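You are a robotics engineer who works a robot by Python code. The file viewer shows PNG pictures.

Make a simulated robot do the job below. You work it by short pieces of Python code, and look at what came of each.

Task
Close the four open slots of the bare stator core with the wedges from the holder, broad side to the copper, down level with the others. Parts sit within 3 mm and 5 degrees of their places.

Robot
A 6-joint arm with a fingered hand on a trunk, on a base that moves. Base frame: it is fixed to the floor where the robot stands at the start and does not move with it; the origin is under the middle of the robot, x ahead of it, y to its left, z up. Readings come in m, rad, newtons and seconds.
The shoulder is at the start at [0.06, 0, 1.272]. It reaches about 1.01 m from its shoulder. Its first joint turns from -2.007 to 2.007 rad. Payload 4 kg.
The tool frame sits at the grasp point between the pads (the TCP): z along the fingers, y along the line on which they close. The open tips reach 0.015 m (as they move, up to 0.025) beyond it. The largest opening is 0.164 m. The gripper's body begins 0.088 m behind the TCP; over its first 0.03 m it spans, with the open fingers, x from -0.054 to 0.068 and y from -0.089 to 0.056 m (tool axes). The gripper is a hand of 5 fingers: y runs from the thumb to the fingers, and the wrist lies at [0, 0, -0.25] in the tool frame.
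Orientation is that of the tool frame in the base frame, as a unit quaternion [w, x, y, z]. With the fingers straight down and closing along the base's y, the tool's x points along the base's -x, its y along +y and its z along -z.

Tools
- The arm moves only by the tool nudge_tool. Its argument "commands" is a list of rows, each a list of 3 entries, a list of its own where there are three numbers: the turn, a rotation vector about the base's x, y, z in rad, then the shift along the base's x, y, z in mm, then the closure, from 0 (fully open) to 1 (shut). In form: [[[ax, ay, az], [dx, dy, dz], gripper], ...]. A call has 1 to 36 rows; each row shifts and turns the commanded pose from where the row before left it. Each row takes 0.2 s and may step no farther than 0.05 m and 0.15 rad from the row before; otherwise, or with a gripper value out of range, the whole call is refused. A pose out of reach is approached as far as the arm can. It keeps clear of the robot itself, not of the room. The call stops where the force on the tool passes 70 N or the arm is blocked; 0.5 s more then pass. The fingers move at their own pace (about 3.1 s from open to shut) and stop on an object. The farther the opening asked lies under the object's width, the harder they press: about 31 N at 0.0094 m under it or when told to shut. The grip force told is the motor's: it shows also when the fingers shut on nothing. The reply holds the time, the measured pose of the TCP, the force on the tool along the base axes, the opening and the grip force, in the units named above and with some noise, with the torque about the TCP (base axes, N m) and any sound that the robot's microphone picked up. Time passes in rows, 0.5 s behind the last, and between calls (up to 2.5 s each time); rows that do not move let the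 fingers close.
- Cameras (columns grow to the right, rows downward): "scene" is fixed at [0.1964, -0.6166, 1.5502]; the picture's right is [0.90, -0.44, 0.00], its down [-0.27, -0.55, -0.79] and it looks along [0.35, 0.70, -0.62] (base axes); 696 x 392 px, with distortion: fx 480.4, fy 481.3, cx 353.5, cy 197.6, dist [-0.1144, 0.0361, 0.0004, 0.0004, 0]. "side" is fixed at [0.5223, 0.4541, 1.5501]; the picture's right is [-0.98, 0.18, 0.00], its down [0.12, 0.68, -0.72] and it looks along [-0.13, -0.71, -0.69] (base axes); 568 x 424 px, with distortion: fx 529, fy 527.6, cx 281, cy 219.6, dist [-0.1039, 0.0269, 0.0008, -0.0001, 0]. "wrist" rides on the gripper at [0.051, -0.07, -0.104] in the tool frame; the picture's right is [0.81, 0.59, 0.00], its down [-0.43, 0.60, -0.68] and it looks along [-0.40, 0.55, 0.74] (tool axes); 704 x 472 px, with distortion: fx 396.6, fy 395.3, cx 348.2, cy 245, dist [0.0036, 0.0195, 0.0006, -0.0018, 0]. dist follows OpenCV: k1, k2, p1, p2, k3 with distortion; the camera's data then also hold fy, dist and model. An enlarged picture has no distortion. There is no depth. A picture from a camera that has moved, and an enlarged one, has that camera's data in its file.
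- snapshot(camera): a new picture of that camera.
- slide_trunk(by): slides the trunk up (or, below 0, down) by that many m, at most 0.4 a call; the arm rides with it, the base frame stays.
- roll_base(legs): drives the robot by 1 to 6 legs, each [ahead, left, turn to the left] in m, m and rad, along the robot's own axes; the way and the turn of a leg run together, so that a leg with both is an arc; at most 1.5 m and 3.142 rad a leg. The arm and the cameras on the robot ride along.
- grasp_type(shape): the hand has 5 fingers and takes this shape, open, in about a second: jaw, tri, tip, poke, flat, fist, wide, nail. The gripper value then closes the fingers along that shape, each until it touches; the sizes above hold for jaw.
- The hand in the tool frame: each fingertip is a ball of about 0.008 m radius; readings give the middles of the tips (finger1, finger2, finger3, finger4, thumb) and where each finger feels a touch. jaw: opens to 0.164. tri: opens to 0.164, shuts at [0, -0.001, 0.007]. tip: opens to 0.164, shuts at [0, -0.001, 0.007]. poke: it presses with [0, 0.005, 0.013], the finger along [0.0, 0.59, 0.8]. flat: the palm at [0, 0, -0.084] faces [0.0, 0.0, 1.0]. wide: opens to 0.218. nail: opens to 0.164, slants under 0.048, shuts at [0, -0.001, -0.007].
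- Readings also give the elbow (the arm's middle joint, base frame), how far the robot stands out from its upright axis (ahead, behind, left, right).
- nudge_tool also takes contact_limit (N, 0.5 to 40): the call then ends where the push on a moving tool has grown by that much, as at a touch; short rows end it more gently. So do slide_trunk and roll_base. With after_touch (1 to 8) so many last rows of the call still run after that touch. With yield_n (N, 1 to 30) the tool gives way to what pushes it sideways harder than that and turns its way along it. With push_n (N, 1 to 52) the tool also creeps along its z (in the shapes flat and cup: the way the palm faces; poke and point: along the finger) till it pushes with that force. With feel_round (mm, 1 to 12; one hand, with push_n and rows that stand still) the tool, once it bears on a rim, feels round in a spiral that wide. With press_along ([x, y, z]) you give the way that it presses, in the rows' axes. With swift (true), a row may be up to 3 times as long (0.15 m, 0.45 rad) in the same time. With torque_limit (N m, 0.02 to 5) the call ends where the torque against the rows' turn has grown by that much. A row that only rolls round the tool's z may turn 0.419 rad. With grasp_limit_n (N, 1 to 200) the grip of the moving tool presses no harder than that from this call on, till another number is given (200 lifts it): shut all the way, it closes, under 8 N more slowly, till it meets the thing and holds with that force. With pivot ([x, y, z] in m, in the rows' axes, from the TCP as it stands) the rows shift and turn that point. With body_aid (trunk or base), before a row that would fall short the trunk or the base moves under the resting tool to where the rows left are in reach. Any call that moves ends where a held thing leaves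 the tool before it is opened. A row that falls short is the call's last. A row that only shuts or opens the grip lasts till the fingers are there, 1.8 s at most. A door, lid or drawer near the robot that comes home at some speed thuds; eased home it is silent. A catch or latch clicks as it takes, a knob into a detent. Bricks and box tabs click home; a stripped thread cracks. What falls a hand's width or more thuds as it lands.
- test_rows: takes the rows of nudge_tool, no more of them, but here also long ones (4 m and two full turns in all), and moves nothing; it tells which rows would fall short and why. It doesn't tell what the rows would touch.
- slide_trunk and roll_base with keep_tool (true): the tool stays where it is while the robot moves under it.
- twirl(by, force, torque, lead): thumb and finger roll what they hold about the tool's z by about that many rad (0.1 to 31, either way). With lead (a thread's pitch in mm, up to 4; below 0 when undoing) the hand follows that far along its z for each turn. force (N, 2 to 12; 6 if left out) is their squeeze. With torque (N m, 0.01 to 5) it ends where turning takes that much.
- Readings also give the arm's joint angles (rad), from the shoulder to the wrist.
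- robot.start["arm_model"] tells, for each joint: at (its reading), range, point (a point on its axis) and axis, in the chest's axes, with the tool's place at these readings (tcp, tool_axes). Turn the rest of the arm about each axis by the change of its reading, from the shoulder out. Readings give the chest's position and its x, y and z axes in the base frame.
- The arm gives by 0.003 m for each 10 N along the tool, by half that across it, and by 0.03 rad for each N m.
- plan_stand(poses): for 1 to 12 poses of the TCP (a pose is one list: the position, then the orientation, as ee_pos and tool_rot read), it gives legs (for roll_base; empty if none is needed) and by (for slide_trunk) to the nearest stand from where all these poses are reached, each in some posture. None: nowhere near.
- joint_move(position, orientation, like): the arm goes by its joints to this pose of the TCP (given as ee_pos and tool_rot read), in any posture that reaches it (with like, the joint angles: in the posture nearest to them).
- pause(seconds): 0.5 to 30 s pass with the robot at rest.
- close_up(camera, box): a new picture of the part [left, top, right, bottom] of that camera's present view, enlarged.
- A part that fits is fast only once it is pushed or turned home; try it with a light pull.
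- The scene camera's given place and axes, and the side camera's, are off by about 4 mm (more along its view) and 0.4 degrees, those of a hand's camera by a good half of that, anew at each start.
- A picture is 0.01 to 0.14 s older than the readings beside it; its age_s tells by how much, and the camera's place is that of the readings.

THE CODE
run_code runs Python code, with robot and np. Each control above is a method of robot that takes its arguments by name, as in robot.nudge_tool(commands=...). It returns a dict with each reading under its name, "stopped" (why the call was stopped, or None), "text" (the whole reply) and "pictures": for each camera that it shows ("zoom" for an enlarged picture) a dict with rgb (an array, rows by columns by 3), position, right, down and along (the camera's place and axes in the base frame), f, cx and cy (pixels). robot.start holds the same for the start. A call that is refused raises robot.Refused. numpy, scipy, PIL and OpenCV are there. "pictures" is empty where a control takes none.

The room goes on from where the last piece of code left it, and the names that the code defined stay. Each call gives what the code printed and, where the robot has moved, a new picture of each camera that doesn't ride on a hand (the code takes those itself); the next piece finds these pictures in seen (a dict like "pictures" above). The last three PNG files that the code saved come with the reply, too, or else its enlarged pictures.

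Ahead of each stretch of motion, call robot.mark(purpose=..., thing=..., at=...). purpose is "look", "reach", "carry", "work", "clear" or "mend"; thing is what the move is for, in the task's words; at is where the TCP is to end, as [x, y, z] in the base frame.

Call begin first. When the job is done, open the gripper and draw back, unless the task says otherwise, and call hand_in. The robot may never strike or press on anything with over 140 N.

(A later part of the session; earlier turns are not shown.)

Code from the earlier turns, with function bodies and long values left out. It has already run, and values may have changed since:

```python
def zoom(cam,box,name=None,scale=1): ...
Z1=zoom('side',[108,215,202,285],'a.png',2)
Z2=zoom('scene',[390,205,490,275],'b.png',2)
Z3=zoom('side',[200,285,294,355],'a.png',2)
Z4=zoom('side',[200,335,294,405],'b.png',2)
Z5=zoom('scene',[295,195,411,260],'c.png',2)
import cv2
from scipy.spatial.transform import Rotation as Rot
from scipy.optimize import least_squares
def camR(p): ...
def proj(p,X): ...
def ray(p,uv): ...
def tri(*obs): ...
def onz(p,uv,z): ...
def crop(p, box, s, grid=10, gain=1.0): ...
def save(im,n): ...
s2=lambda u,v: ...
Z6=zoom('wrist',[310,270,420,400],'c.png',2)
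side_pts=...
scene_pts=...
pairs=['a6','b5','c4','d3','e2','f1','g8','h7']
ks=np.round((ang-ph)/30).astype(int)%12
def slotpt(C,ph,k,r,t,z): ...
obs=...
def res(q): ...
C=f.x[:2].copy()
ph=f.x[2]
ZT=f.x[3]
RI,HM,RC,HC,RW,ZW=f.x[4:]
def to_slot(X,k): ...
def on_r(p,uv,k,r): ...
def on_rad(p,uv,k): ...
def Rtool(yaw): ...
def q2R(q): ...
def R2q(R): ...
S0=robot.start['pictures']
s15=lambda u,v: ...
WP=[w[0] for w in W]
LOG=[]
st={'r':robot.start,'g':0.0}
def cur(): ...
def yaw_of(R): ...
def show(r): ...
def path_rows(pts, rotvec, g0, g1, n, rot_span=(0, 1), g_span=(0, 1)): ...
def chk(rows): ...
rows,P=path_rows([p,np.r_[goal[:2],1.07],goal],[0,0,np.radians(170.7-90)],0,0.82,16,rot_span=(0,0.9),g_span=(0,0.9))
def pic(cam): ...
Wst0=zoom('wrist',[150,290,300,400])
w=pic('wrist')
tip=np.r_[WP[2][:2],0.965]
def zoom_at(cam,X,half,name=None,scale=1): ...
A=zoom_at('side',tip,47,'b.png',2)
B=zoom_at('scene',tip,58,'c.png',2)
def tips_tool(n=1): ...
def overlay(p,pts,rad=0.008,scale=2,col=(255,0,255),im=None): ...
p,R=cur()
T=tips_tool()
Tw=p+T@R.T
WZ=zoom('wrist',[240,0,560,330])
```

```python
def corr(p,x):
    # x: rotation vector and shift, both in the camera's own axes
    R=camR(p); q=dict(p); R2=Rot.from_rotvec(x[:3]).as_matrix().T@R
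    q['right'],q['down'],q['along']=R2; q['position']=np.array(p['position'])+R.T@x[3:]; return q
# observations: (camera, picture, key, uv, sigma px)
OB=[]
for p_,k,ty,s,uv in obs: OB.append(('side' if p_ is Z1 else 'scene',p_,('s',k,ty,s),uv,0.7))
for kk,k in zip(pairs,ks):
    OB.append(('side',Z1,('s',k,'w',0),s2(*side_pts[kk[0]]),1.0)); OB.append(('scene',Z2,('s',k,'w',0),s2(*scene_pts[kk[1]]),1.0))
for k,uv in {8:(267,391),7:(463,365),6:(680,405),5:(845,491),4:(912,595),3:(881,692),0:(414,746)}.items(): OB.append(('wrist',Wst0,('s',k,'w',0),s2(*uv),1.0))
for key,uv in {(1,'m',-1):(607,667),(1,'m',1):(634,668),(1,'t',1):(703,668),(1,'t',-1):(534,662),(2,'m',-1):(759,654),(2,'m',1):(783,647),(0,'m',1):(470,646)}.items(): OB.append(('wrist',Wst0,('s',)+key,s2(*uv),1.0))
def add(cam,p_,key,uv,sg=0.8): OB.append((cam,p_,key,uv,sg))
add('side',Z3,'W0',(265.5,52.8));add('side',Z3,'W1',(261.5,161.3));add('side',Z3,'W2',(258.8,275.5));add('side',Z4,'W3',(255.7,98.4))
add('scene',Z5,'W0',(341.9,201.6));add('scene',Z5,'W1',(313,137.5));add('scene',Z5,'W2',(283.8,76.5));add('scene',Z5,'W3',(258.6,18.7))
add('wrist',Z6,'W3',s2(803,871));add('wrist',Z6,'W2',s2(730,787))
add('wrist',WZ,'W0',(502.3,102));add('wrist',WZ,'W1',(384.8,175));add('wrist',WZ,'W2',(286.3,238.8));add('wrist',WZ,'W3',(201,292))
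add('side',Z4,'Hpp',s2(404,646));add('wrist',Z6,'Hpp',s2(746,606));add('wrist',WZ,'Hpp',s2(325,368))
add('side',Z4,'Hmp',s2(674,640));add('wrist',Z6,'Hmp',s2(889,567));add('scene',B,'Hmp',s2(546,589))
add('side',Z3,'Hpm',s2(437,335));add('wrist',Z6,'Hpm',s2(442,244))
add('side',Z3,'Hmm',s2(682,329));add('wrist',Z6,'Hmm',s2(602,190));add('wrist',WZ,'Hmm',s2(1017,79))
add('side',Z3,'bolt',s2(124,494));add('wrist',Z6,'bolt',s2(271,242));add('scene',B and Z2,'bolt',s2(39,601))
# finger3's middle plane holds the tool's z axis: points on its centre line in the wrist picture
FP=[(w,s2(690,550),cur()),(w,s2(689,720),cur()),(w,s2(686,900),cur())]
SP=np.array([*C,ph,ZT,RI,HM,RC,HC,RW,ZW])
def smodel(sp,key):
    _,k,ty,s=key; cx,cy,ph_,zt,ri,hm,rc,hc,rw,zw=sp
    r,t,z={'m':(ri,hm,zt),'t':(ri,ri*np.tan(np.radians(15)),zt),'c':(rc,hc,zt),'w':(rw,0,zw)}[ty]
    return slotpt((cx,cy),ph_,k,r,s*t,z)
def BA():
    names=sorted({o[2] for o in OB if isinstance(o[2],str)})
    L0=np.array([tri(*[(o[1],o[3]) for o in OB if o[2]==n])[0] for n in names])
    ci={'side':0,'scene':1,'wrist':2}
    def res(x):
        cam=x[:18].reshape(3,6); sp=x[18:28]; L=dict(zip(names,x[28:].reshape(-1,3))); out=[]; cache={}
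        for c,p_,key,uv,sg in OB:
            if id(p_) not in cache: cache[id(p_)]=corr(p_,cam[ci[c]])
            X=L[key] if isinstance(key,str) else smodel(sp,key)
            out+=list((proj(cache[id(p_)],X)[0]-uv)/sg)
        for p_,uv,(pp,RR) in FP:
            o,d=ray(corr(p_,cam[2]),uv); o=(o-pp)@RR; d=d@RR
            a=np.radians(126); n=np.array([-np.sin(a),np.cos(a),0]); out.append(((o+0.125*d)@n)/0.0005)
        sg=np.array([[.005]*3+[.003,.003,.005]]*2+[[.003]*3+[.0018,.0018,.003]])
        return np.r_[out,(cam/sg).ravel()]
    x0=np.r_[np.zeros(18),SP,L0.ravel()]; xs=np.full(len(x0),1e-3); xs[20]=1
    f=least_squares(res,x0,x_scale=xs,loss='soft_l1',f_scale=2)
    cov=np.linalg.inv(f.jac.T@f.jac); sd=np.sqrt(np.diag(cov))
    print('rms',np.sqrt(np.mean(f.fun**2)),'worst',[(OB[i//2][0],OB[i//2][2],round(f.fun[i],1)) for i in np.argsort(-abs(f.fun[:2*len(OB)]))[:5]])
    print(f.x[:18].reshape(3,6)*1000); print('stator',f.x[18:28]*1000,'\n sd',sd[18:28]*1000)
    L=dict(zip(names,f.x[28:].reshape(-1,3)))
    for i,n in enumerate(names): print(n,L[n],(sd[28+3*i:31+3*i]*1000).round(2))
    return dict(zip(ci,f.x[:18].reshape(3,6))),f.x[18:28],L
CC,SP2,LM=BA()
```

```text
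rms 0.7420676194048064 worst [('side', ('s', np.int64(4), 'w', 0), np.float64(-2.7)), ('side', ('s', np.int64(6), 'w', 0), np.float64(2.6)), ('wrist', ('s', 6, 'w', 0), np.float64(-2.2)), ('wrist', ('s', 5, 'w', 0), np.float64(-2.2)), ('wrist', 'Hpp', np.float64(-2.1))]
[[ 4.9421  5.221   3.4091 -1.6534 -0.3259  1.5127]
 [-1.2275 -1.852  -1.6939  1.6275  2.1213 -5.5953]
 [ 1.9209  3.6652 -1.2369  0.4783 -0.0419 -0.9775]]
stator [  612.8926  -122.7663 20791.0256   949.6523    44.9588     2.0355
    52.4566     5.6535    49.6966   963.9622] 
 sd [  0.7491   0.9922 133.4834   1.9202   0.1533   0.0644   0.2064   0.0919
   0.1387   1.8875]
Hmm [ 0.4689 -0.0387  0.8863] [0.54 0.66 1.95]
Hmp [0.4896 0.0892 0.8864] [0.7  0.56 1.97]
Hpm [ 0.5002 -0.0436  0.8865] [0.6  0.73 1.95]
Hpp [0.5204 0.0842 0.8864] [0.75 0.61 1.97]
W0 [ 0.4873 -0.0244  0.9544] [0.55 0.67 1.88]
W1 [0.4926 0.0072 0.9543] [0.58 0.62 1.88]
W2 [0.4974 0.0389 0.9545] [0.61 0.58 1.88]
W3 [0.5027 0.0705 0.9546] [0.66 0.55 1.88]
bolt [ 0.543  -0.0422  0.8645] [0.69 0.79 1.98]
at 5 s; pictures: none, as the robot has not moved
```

```python
def cc(p_,cam): return corr(p_,CC[cam])
def rot_to(Rt):
    return Rot.from_matrix(Rt@cur()[1].T).as_rotvec()
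Rg=Rtool(170.8); G=LM['W2']+0.0012*Rg[:,1]; G[2]=0.9495
p,R=cur()
robot.mark(purpose='reach',thing='wedge in the holder',at=[float(x) for x in G])
rows,P=path_rows([p,np.r_[G[:2],0.975],G],rot_to(Rg),0.82,0.87,6); chk(rows)
show(robot.nudge_tool(commands=rows))
print('err',(cur()[0]-G)*1000)
WZ2=zoom('wrist',[240,100,480,340],'a.png',1.5); WZ2['pose']=cur()
A=zoom_at('side',G,47,'b.png',1.5); B=zoom_at('scene',G,58,'c.png',1.5)
```

```text
rows 6 max step 9.2 max turn 0.001
t 7.0 p [0.4948 0.0392 0.9481] yaw 170.67 z-axis [ 0.0013 -0.0015 -1.    ] F [0.4, 0.3, -0.4] T [-0.02, -0.01, 0.02] w 0.0217 gf 0.1 stop None
    fingertips: [[0.11, -0.0357, -0.0089], [0.0085, 0.0116, 0.0049], [-0.0093, 0.0125, 0.0046], [-0.1086, -0.0346, -0.0064], [0.001, -0.0142, 0.0037]]
err [-1.3777  0.1557 -1.4   ]
at 7 s; pictures: scene, side, a.png, b.png, c.png
```

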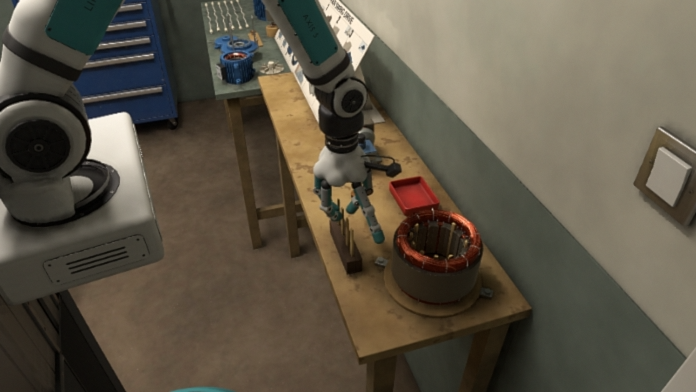

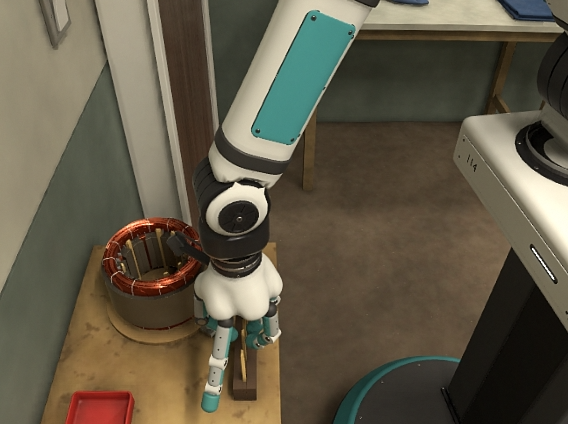

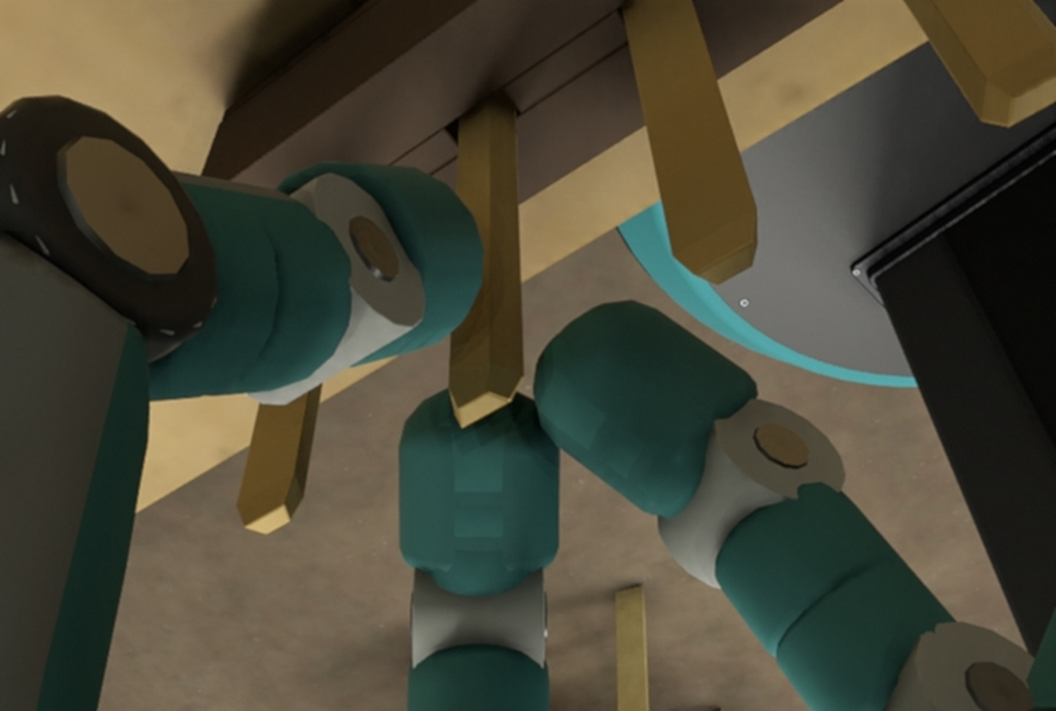

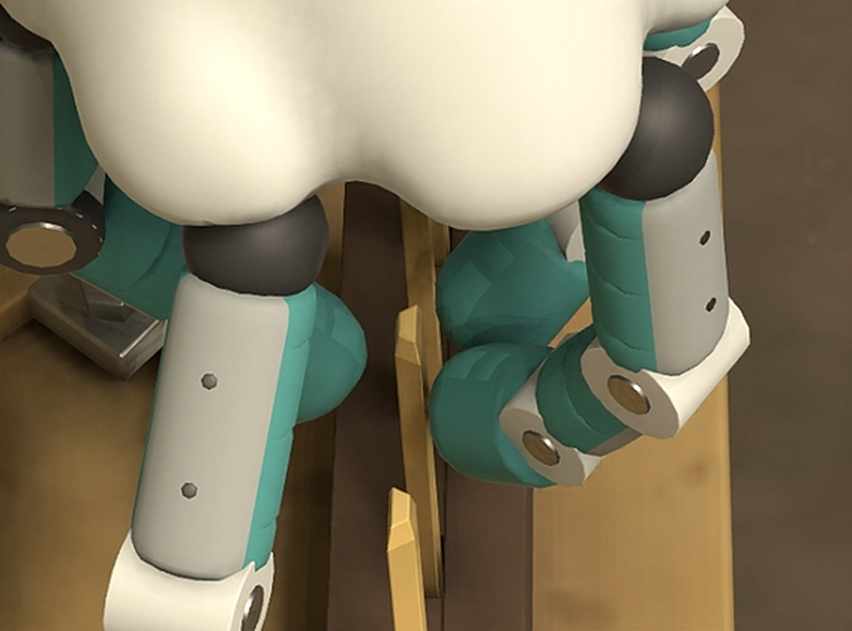

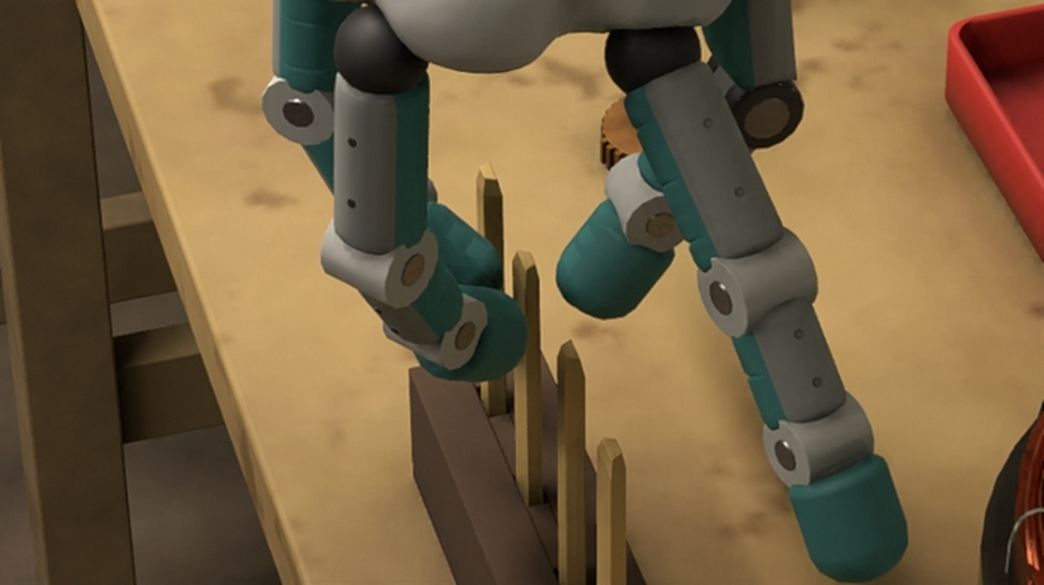

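```python
r=robot.snapshot(camera='wrist'); print(r.keys()); print(r['text'])
print(st['r']['text'])
s15=lambda u,v:((u+0.5)/1.5-0.5,(v+0.5)/1.5-0.5)
for n,uv in {'W2':(483,408),'W3':(268,519),'W1':(724,267),'W0':(1030,102)}.items():
    print(n,proj(cc(WZ2,'wrist'),LM[n])[0],s15(*uv))
p,R=cur(); Tw=p+tips_tool()@R.T
save(overlay(cc(WZ2,'wrist'),Tw[[1,2,4]],scale=1.5),'a.png'); save(overlay(cc(A,'side'),Tw[[1,2,4]]),'b.png'); save(overlay(cc(B,'scene'),Tw),'c.png')
```

```text
dict_keys(['stopped', 'text', 'taken', 'pictures'])
taken
t: 7.0
ee_pos: [0.4948, 0.0392, 0.9481]
tool_rot: [0.0, -0.647, 0.762, -0.001]
force: [0.4, 0.3, -0.4]
torque: [-0.02, -0.01, 0.02]
grip_width: 0.0217
grasp_force: 0.1
shape: tri
fingertips: [[0.11, -0.0357, -0.0089], [0.0085, 0.0116, 0.0049], [-0.0093, 0.0125, 0.0046], [-0.1086, -0.0346, -0.0064], [0.001, -0.0142, 0.0037]]
joint angles: [-0.087, 0.576, 0.0, 2.114, -0.005, 0.45, -2.887]
elbow: [0.2838, 0.0183, 1.5441]
joints allow a turn about the tool's z of: [5.934, 0.0]
trunk travel left (down, up): [-0.8, 0.19]
robot x, y, heading: [-0.0006, -0.0036, 0.001]
stands out: [0.583, 0.308, 0.308, 0.308]
chest position: [0.0019, 0.0022, 1.2715]
chest axes: [[1.0, 0.0, -0.0014], [0.0, 1.0, -0.001], [0.0014, 0.001, 1.0]]
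W2 [324.1091 267.5057] (321.8333333333333, 271.8333333333333)
W3 [184.8067 343.3312] (178.5, 345.8333333333333)
W1 [489.2523 173.8632] (482.5, 177.83333333333334)
W0 [695.1478  61.8302] (686.5, 67.83333333333333)
at 7 s; pictures: a.png, b.png, c.png
```

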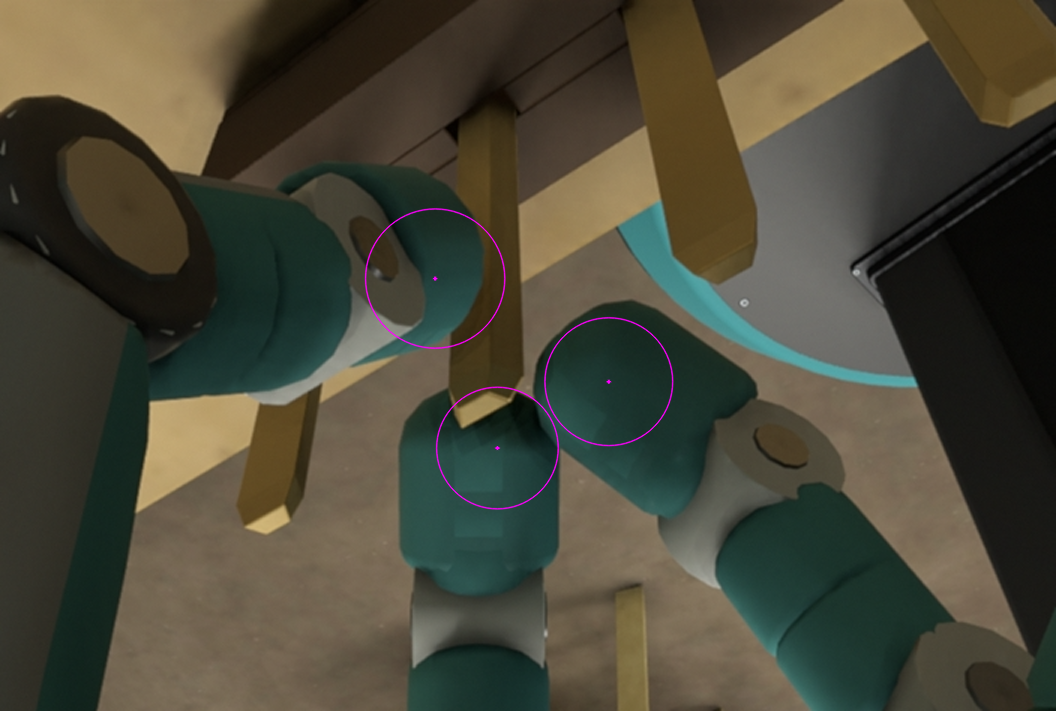

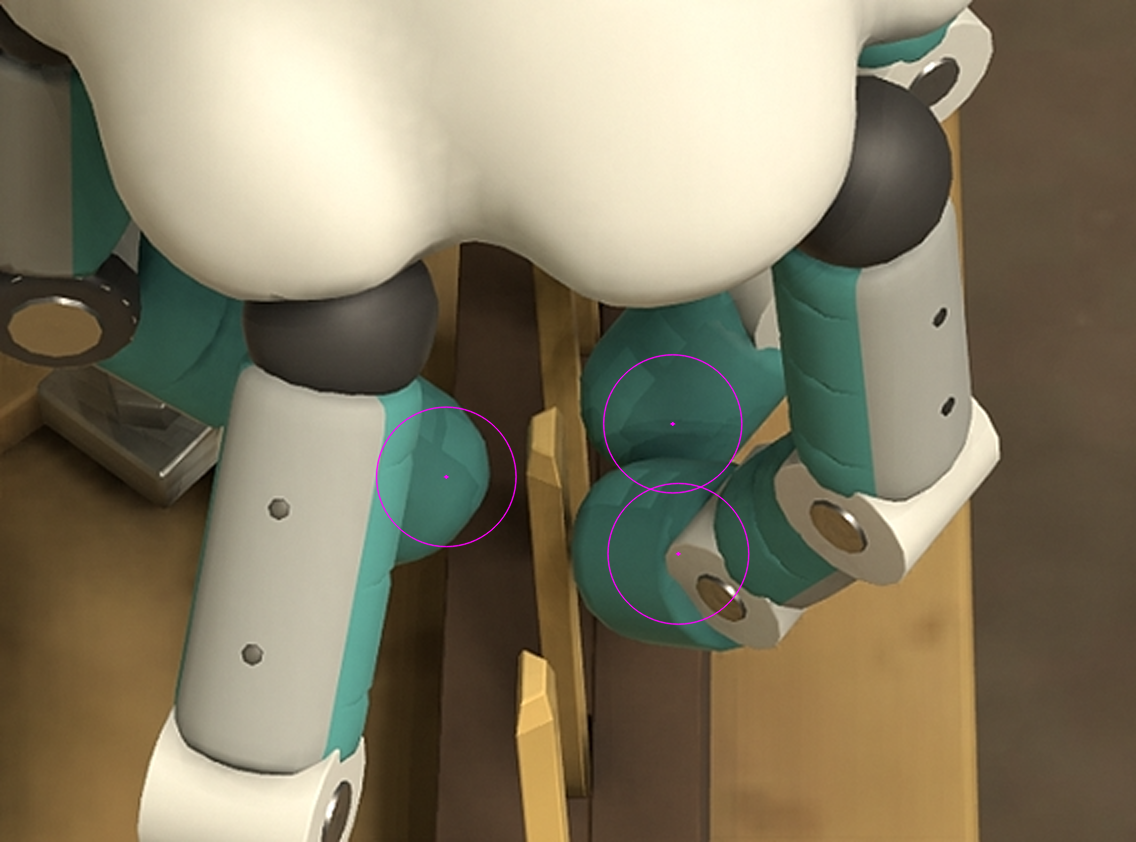

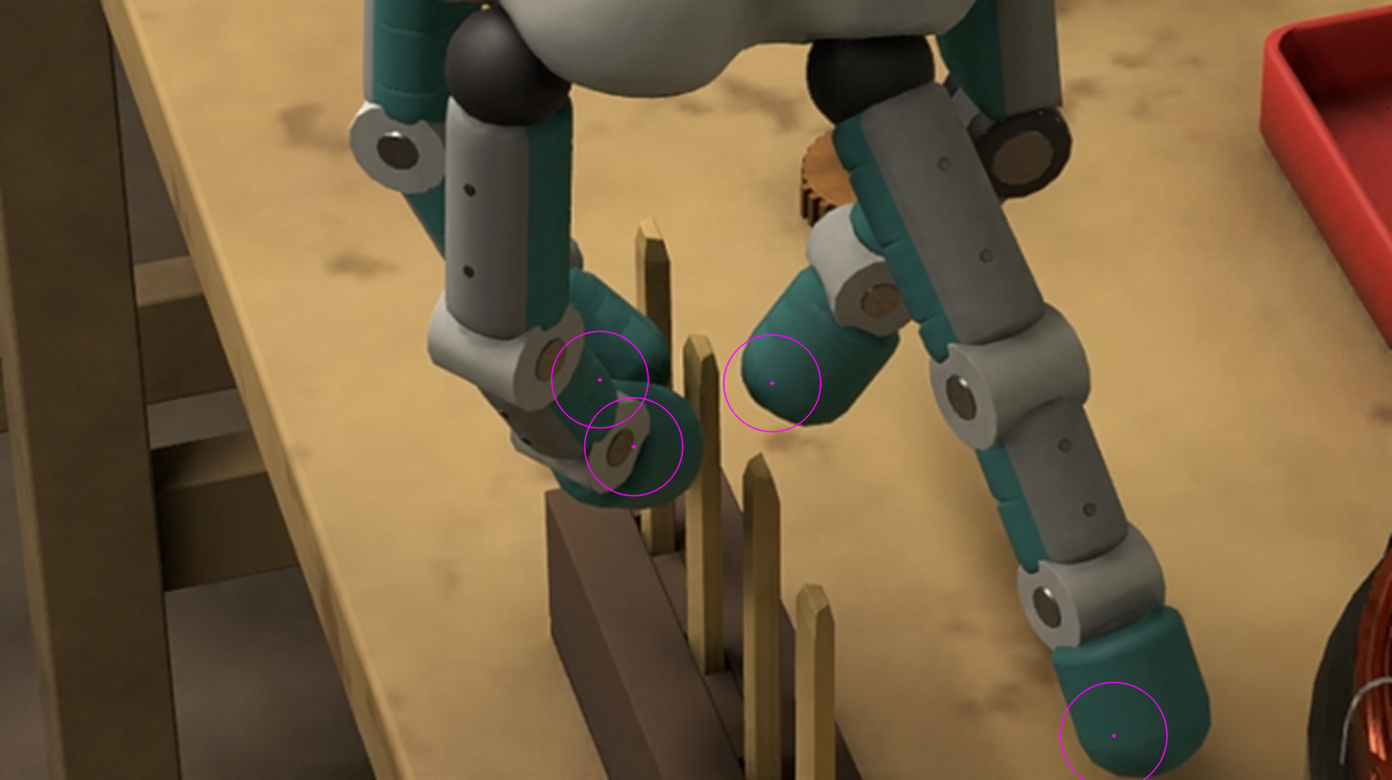

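```python
p,R=cur()
for i in range(3):
    q=pic('wrist'); print((q['position']-p)@R, q['position'], q['age_s'], camR(q)@R)
print((WZ2['position']-p)@R, WZ2['position'])
print((w['position']-FP[0][2][0])@FP[0][2][1], w['position'], WZ['position'])
print((Wst0['position']-Wst0['pose'][0])@Wst0['pose'][1], Wst0['position'], Z6['position'])
def fk(r):
    am=robot.start['arm_model']; q=np.array(r['joint angles']); T=np.eye(4)
    for a0,pt,ax,qq in zip(am['at'],am['point'],am['axis'],q):
        ax=np.array(ax); 
        if np.linalg.norm(ax)<.5: continue
        Rj=Rot.from_rotvec(ax/np.linalg.norm(ax)*(qq-a0)).as_matrix(); M=np.eye(4); M[:3,:3]=Rj; M[:3,3]=np.array(pt)-Rj@pt; T=T@M
    Rc=np.array(r['chest axes']).T
    return np.array(r['chest position'])+Rc@(T[:3,:3]@am['tcp']+T[:3,3])
for r in LOG: print(fk(r),r['ee_pos'],r['chest position'],r['chest axes'][2])
```

```text
[ 0.0509 -0.0737 -0.1064] [ 0.5591 -0.0228  1.0547] 0.022 [[ 0.8099  0.5865 -0.0017]
 [-0.4323  0.5949 -0.6776]
 [-0.3964  0.5496  0.7354]]
[ 0.0509 -0.0737 -0.1064] [ 0.5591 -0.0228  1.0547] 0.022 [[ 0.8099  0.5865 -0.0017]
 [-0.4323  0.5949 -0.6776]
 [-0.3964  0.5496  0.7354]]
[ 0.0509 -0.0737 -0.1064] [ 0.5591 -0.0228  1.0547] 0.022 [[ 0.8099  0.5865 -0.0017]
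 [-0.4323  0.5949 -0.6776]
 [-0.3964  0.5496  0.7354]]
[ 0.0509 -0.0737 -0.1064] [ 0.5591 -0.0228  1.0547]
[ 0.051  -0.0702 -0.1049] [ 0.5602 -0.0189  1.0958] [ 0.5602 -0.0189  1.0958]
[ 0.05   -0.0707 -0.1046] [ 0.2473 -0.3523  1.2116] [ 0.2473 -0.3523  1.2116]
[ 0.2968 -0.2821  1.1082] [0.2973, -0.2816, 1.107] [0.0006, 0.0001, 1.2722] [0.0004, 0.0, 1.0]
[0.4981 0.0437 0.9916] [0.4993, 0.0427, 0.9907] [0.0017, 0.0022, 1.2715] [0.0013, 0.001, 1.0]
[0.4962 0.0393 0.9492] [0.4948, 0.0392, 0.9481] [0.0019, 0.0022, 1.2715] [0.0014, 0.001, 1.0]
at 7 s; pictures: none, as the robot has not moved
```

```python
c0=np.array([0.051,-0.0702,-0.1045]); Rc0=camR(Wst0)@Wst0['pose'][1]
def hand(q=None):
    q=q or pic('wrist'); R=camR(q).T@Rc0; return np.array(q['position'])-R@c0,R
def showh():
    p,R=hand(); print('  hand by camera',p,'yaw %.2f'%yaw_of(R),'z',R[:,2],' minus reading (tool axes, mm)',(p-cur()[0])@R*1000); return p,R
p,R=showh()
d=R[:,1]*1.5
robot.mark(purpose='reach',thing='wedge in the holder',at=[float(x) for x in cur()[0]+d/1000])
show(robot.nudge_tool(commands=[[[0,0,0],[float(d[0]),float(d[1]),0],0.87],[[0,0,0],[0,0,0],1.0],[[0,0,0],[0,0,0],1.0]],grasp_limit_n=20))
showh()
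WZ3=zoom('wrist',[240,100,480,340],'a.png',1.5)
A=zoom_at('side',G,47,'b.png',1.5); B=zoom_at('scene',G,58,'c.png',1.5)
```

```text
hand by camera [0.4976 0.0387 0.9503] yaw 170.86 z [-0.0024 -0.0004 -1.    ]  minus reading (tool axes, mm) [ 0.0809 -2.8919 -2.2257]
t 9.1 p [0.4955 0.039  0.949 ] yaw 170.67 z-axis [ 0.0013 -0.0015 -1.    ] F [0.4, 0.1, 0.8] T [0.02, -0.02, 0.0] w 0.0003 gf 14.0 stop None
    mean force: [0.49, 0.07, 0.14] | fingertips: [[0.0977, -0.0319, -0.0001], [0.0062, 0.0089, 0.007], [-0.0059, 0.0064, 0.0088], [-0.0981, -0.0318, 0.0013], [0.0, -0.007, 0.0054]] | touch: [-, [0.0029, 0.0041, 0.0065], [-0.0038, 0.0036, 0.0073], -, [0.0004, -0.0031, 0.0061]]
  hand by camera [0.4958 0.0386 0.9491] yaw 170.85 z [-0.0015 -0.0012 -1.    ]  minus reading (tool axes, mm) [ 0.363  -0.3148 -0.1158]
at 9 s; pictures: scene, side, a.png, b.png, c.png
```

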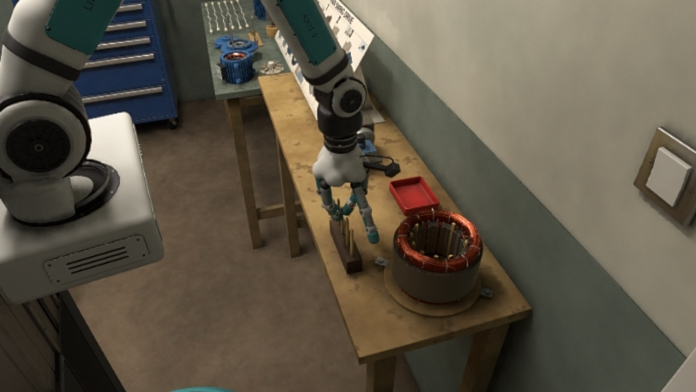

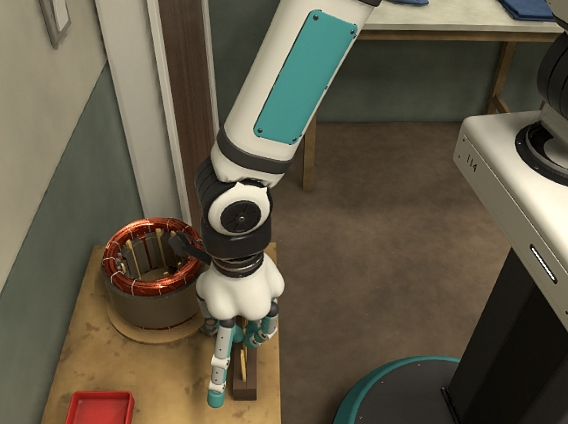

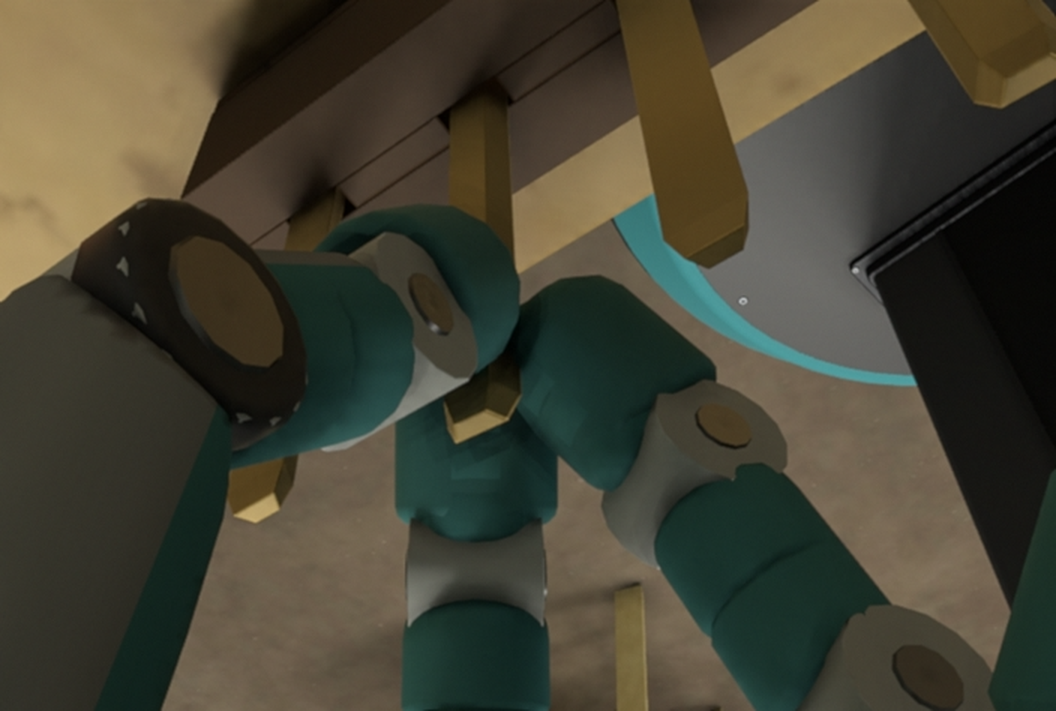

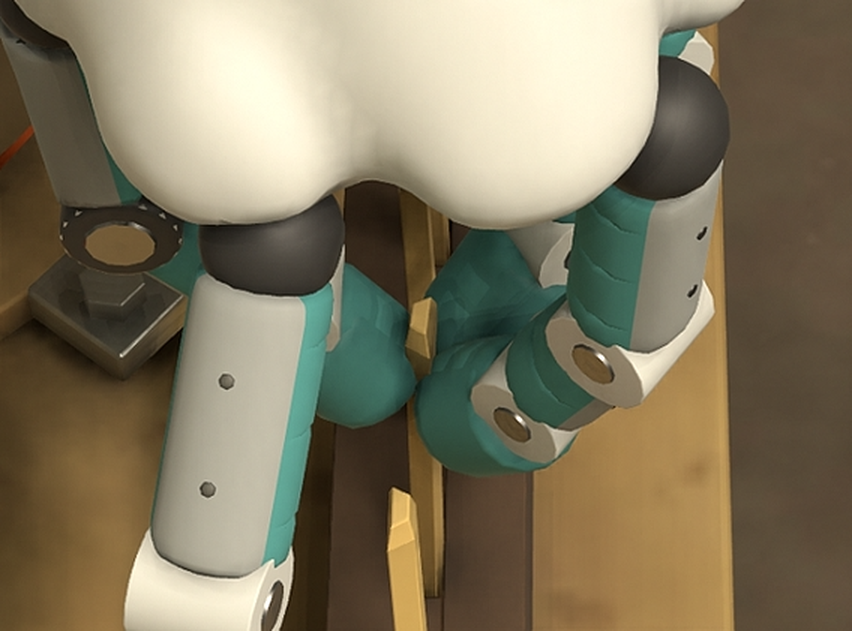

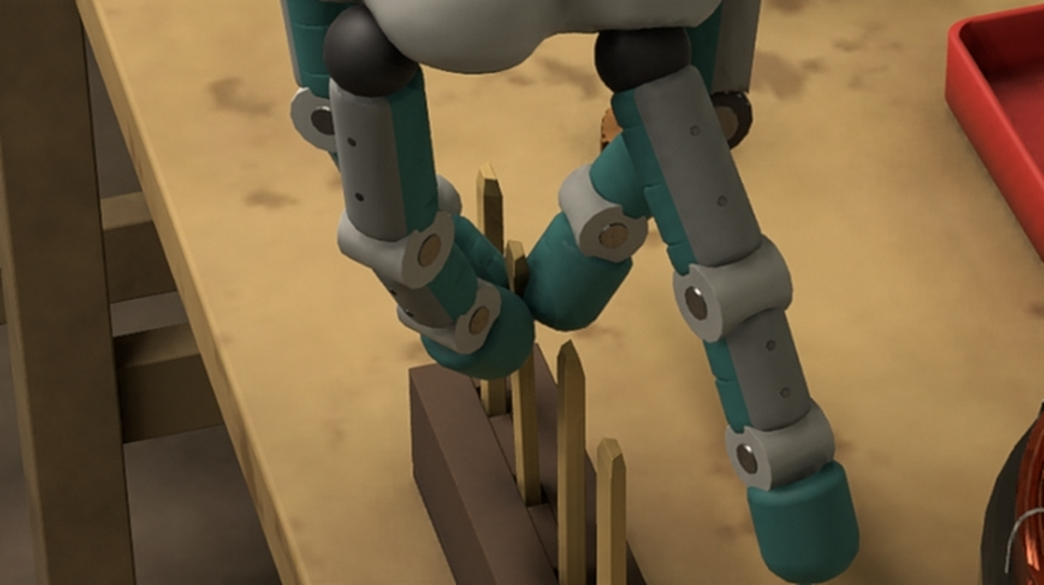

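```python
SP=SP2.copy()
def slot(k,r=None,t=0,z=None): return slotpt(SP[:2],SP[2],k,SP[8] if r is None else r,t,SP[3] if z is None else z)
def sang(k): return SP[2]+30*k
k=2; Rg=Rtool(sang(k)); p,R=hand()
H=slot(k,z=1.074)+0.0*Rg[:,1]
robot.mark(purpose='carry',thing='wedge to the open slot',at=[float(x) for x in slot(k,z=0.99)])
up=[[[0,0,0],[0,0,dz],1.0] for dz in (4,9,13,16)]
p1=p+[0,0,0.042]
rows,P=path_rows([p1,p1+[0,0,0.06],np.r_[p[:2]*0.6+H[:2]*0.4,1.09],np.r_[H[:2],1.09],H],rot_to(Rg),1,1,14,rot_span=(0.05,0.95)); 
# keep the speed of the lift going into the carry
print(np.c_[P,np.linalg.norm(P[:,:2]-SP[:2],axis=1),P[:,2]-0.094])
def resample(P,steps):
    L=np.r_[0,np.cumsum(np.linalg.norm(np.diff(P,axis=0),axis=1))]; s=np.r_[0,np.cumsum(steps)]; s=s/s[-1]*L[-1]
    return np.c_[[np.interp(s,L,P[:,i]) for i in range(3)]].T
def carry_rows(p,H,rv,n=18):
    p1=p+[0,0,0.042]; zt=H[2]+0.016
    _,P=path_rows([p1,p1+[0,0,0.06],np.r_[p[:2]*0.6+H[:2]*0.4,zt],np.r_[H[:2],zt],H],rv,1,1,100)
    P=np.vstack([p,P]); steps=np.minimum(np.minimum(np.arange(1,n+1)/4.,np.arange(n,0,-1)/4.5),1); Q=resample(P,steps)
    free=np.array([Q[i,2]-p[2]>0.038 for i in range(n)]); wgt=np.zeros(n); m=free.sum()
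    wgt[free]=np.minimum(np.minimum(np.arange(1,m+1)/2.,np.arange(m,0,-1)/3.),1); wgt/=wgt.sum()
    return [[[float(x) for x in rv*wgt[i]],[float(x) for x in (Q[i+1]-Q[i])*1000],1.0] for i in range(n)],Q
rows,Q=carry_rows(p,H,rot_to(Rg),18); chk(rows); print(np.c_[Q,np.linalg.norm(Q[:,:2]-SP[:2],axis=1),Q[:,2]-0.094])
print(robot.test_rows(commands=rows)['text'])
```

```text
[[ 0.4958  0.0386  0.9911  0.1994  0.8971]
 [ 0.4958  0.0386  0.9942  0.1994  0.9002]
 [ 0.4961  0.0382  1.0035  0.1989  0.9095]
 [ 0.4979  0.0367  1.0187  0.1966  0.9247]
 [ 0.5032  0.0319  1.0383  0.1896  0.9443]
 [ 0.5129  0.0232  1.0555  0.1769  0.9615]
 [ 0.526   0.0114  1.068   0.1599  0.974 ]
 [ 0.5409 -0.0019  1.0762  0.1407  0.9822]
 [ 0.5565 -0.0159  1.0816  0.1208  0.9876]
 [ 0.5724 -0.0302  1.0851  0.1011  0.9911]
 [ 0.5884 -0.0446  1.0868  0.0819  0.9928]
 [ 0.6039 -0.0585  1.0862  0.0648  0.9922]
 [ 0.6151 -0.0686  1.0827  0.0542  0.9887]
 [ 0.6204 -0.0733  1.077   0.0501  0.983 ]
 [ 0.6208 -0.0737  1.074   0.0497  0.98  ]]
rows 18 max step 18.3 max turn 0.125
[[ 0.4958  0.0386  0.9491  0.1994  0.8551]
 [ 0.4958  0.0386  0.9537  0.1994  0.8597]
 [ 0.4958  0.0386  0.9628  0.1994  0.8688]
 [ 0.4958  0.0386  0.9766  0.1994  0.8826]
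 [ 0.4958  0.0386  0.9949  0.1993  0.9009]
 [ 0.497   0.0374  1.0131  0.1977  0.9191]
 [ 0.5006  0.0342  1.0307  0.193   0.9367]
 [ 0.5071  0.0284  1.0467  0.1845  0.9527]
 [ 0.5166  0.0199  1.0598  0.1721  0.9658]
 [ 0.5281  0.0095  1.0694  0.1571  0.9754]
 [ 0.5408 -0.0018  1.0762  0.1408  0.9822]
 [ 0.5539 -0.0136  1.0808  0.1241  0.9868]
 [ 0.5673 -0.0256  1.0842  0.1073  0.9902]
 [ 0.5808 -0.0378  1.0862  0.0908  0.9922]
 [ 0.5944 -0.05    1.0869  0.0751  0.9929]
 [ 0.6065 -0.0608  1.0858  0.0623  0.9918]
 [ 0.6152 -0.0687  1.0827  0.0541  0.9887]
 [ 0.62   -0.073   1.0778  0.0503  0.9838]
 [ 0.6208 -0.0737  1.074   0.0497  0.98  ]]
every row is in reach
fingertips at the last pose, as now bent (base frame): [[0.518, -0.089, 1.073], [0.615, -0.064, 1.067], [0.626, -0.067, 1.066], [0.711, -0.12, 1.074], [0.618, -0.08, 1.068]]
at 9 s; pictures: scene, side
```

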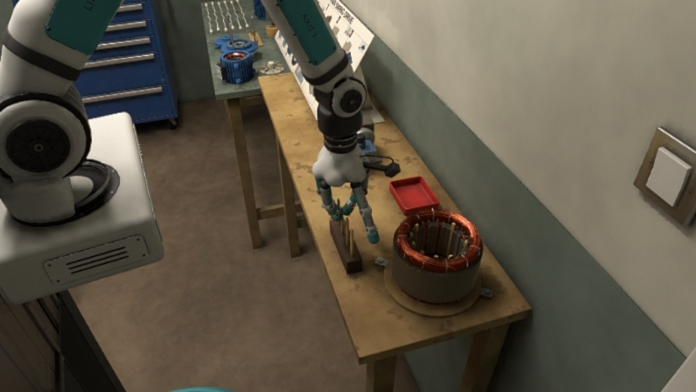

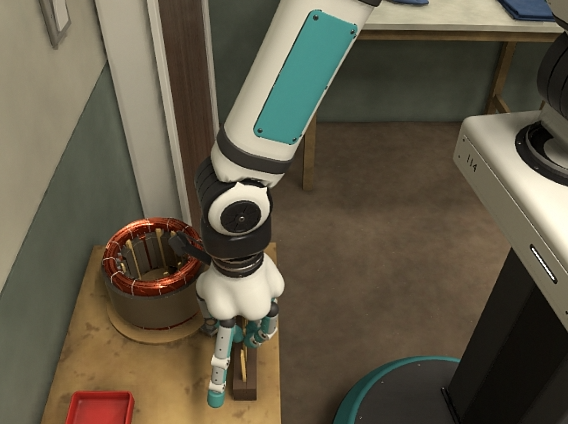

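```python
show(robot.nudge_tool(commands=rows)); p,R=showh()
mid=p+R[:,2]*0.05
Wz=zoom('wrist',[250,60,450,290],'a.png',2)
A=zoom_at('side',mid,70,'b.png',2); B=zoom_at('scene',mid,110,'c.png',2)
```

```text
t 13.1 p [ 0.6206 -0.0745  1.073 ] yaw 81.28 z-axis [ 0.002  -0.0002 -1.    ] F [-0.6, 0.8, -0.6] T [0.0, 0.01, 0.04] w 0.0004 gf 14.2 stop None
    fingertips: [[0.0883, -0.0294, 0.0046], [0.0064, 0.0095, 0.0073], [-0.006, 0.0079, 0.0074], [-0.0871, -0.0292, 0.0044], [-0.0002, -0.005, 0.0054]] | touch: [-, [0.0015, 0.0062, 0.0073], [-0.003, 0.0055, 0.0075], -, [-0.0014, 0.0, 0.0069]]
  hand by camera [ 0.6201 -0.0735  1.0733] yaw 81.36 z [ 0.0047  0.0043 -1.    ]  minus reading (tool axes, mm) [ 0.6886  0.9013 -0.2524]
at 13 s; pictures: scene, side, a.png, b.png, c.png
```

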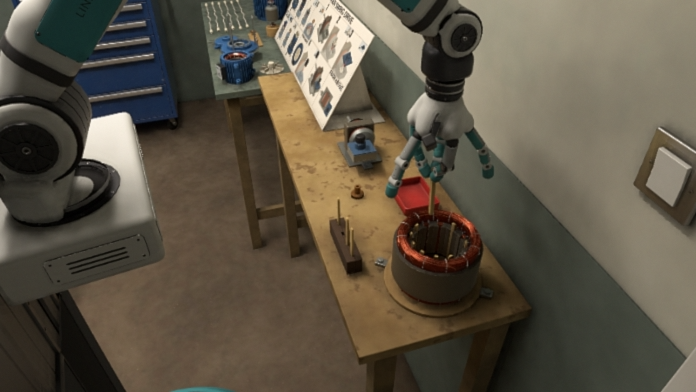

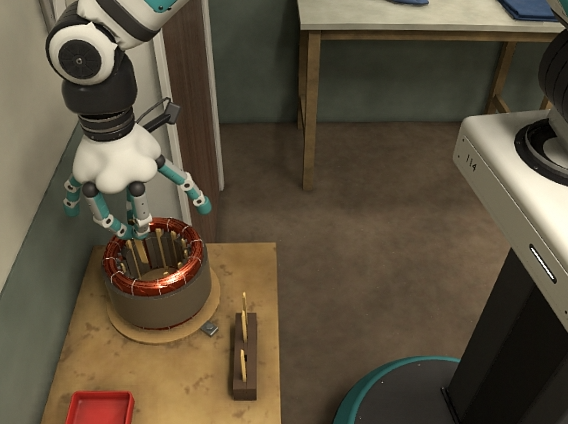

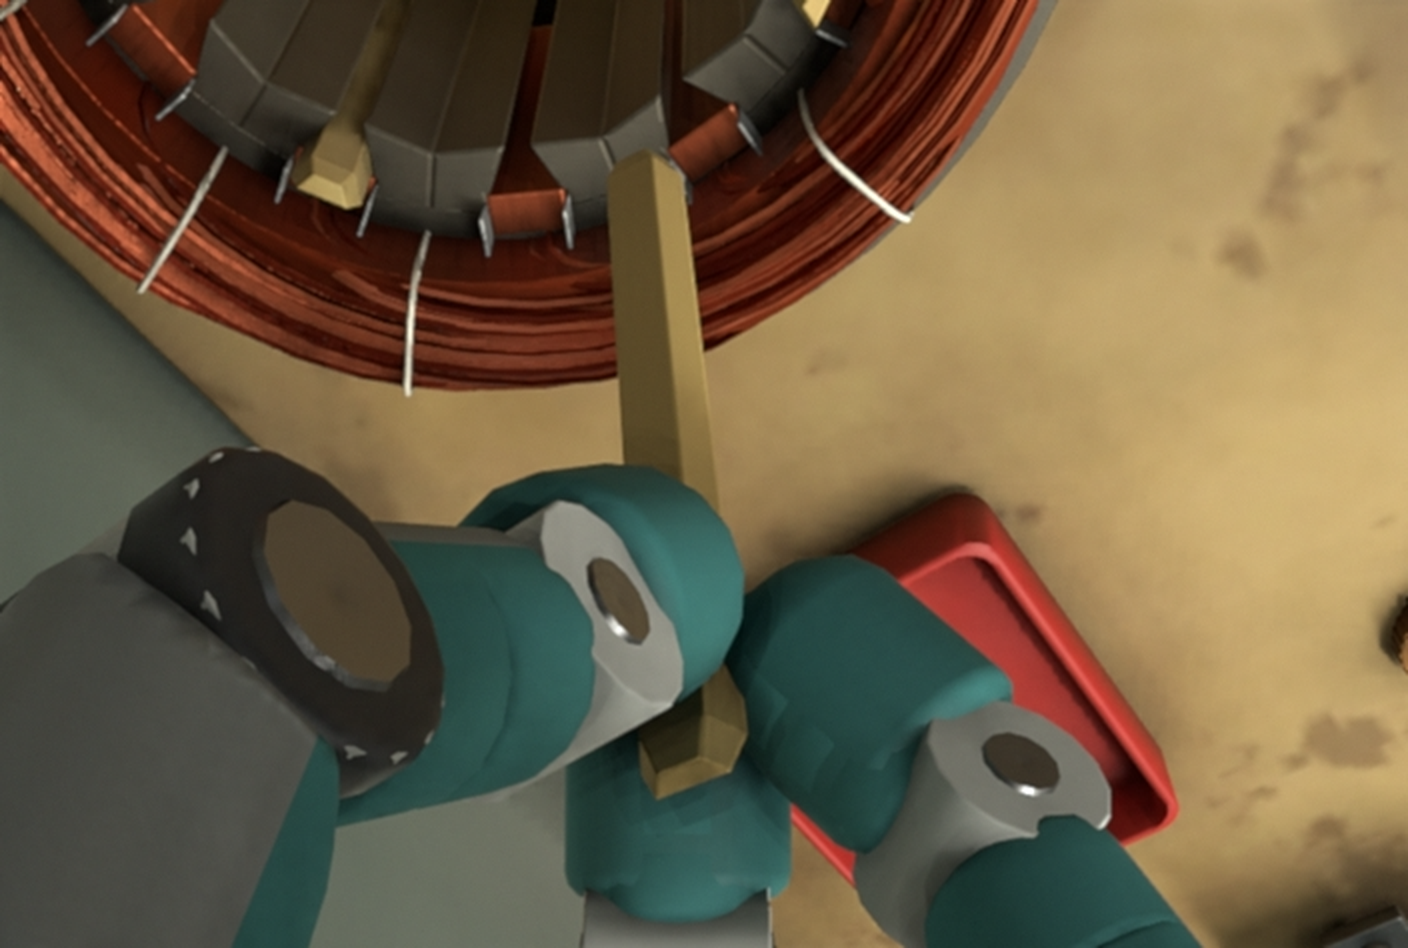

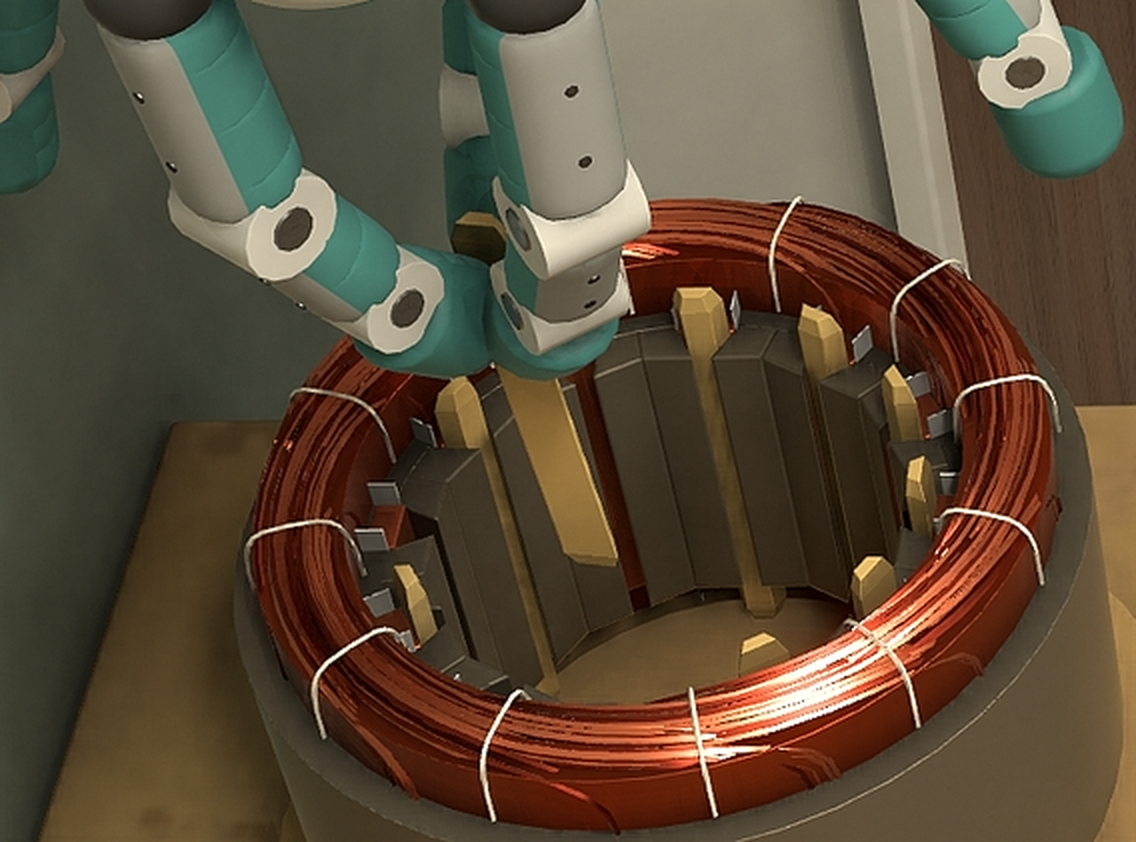

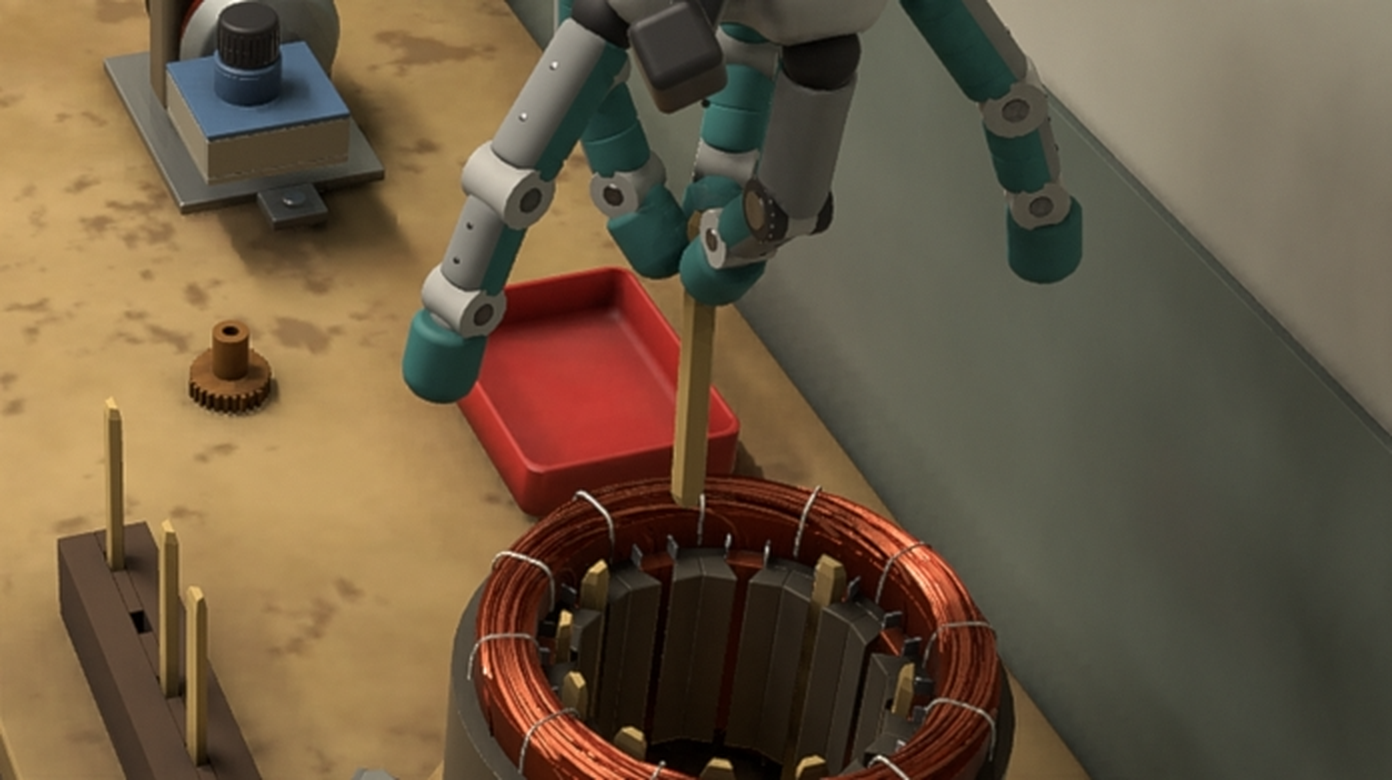

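```python
bot=p+R[:,2]*0.092
Wb=zoom_at('wrist',bot+[0,0,-0.012],59,'a.png',2)
Ab=zoom_at('side',bot+[0,0,0.03],47,'b.png',2); Bb=zoom_at('scene',bot+[0,0,0.0],58,'c.png',2)
# section of the wedge from wedge 0 and 3 in the holder
def wedge_pts(dim):
    th,hb,hn,te,eb,en,tl,L=dim
    sec=lambda t,b,n,z:[[t/2,b,z],[t/2,-b,z],[-t/2,-n,z],[-t/2,n,z]]
    return np.array(sec(te,eb,en,0)+sec(th,hb,hn,tl)+sec(th,hb,hn,L-tl)+sec(te,eb,en,L))
def wpose(x): return Rot.from_euler('ZYX',x[3:]).as_matrix()
def wworld(x,dim): return x[:3]+wedge_pts(dim)@wpose(x).T
# local +v is to the left of the broad side's normal
ob0=[(Z3,'side',12,(271.3,41.2)),(Z3,'side',15,(260.8,46)),(Z3,'side',14,(260,59.8)),(Z3,'side',13,(270,64)),(Z3,'side',10,(258,73)),(Z3,'side',9,(274.5,79.3)),(Z3,'side',8,(275.3,46)),
(Z5,'scene',13,(335.2,195.3)),(Z5,'scene',14,(344,196.5)),(Z5,'scene',15,(348,205.3)),(Z5,'scene',12,(341.3,209.7)),(Z5,'scene',9,(331.2,202.5)),(Z5,'scene',11,(351,215.5))]
ob1=[(Z3,'side',13,(256.5,148.5)),(Z3,'side',14,(267.3,153.5)),(Z3,'side',15,(266.3,168.3)),(Z3,'side',12,(255.7,173)),(Z3,'side',8,(253.5,188.3)),(Z3,'side',11,(270.5,181)),(Z3,'side',10,(271.5,160)),
(Z5,'scene',12,(313.5,130)),(Z5,'scene',15,(307.3,134.5)),(Z5,'scene',14,(311.2,142.5)),(Z5,'scene',13,(320.5,143.5)),(Z5,'scene',10,(310.5,153.5)),(Z5,'scene',9,(323.3,155.3))]
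def res(x):
    dim=np.r_[x[:7],0.1]; out=[]
    for ob,xx in ((ob0,x[7:11]),(ob1,x[11:15])):
        V=wworld(np.r_[xx,0,0],dim)
        for p_,c,i,uv in ob: out+=list(proj(cc(p_,c),V[i])[0]-uv)
    return np.array(out)
f=least_squares(res,np.r_[np.array([4.5,5,2.85,2.9,3.45,2,4.5])/1000,LM['W0']-[0,0,.1],np.radians(170.8),LM['W1']-[0,0,.1],np.radians(-9.2)],x_scale=[1e-3]*10+[.1]+[1e-3]*3+[.1])
print(f.x[:7]*1000,np.degrees(f.x[[10,14]]),np.sqrt(np.mean(f.fun**2)))
DIM=np.r_[f.x[:7],0.1]
```

```text
[4.0064 5.0027 3.0163 2.5074 3.4996 2.1149 3.8475] [170.8074  -8.8253] 0.3152211031751472
at 13 s; pictures: a.png, b.png, c.png
```

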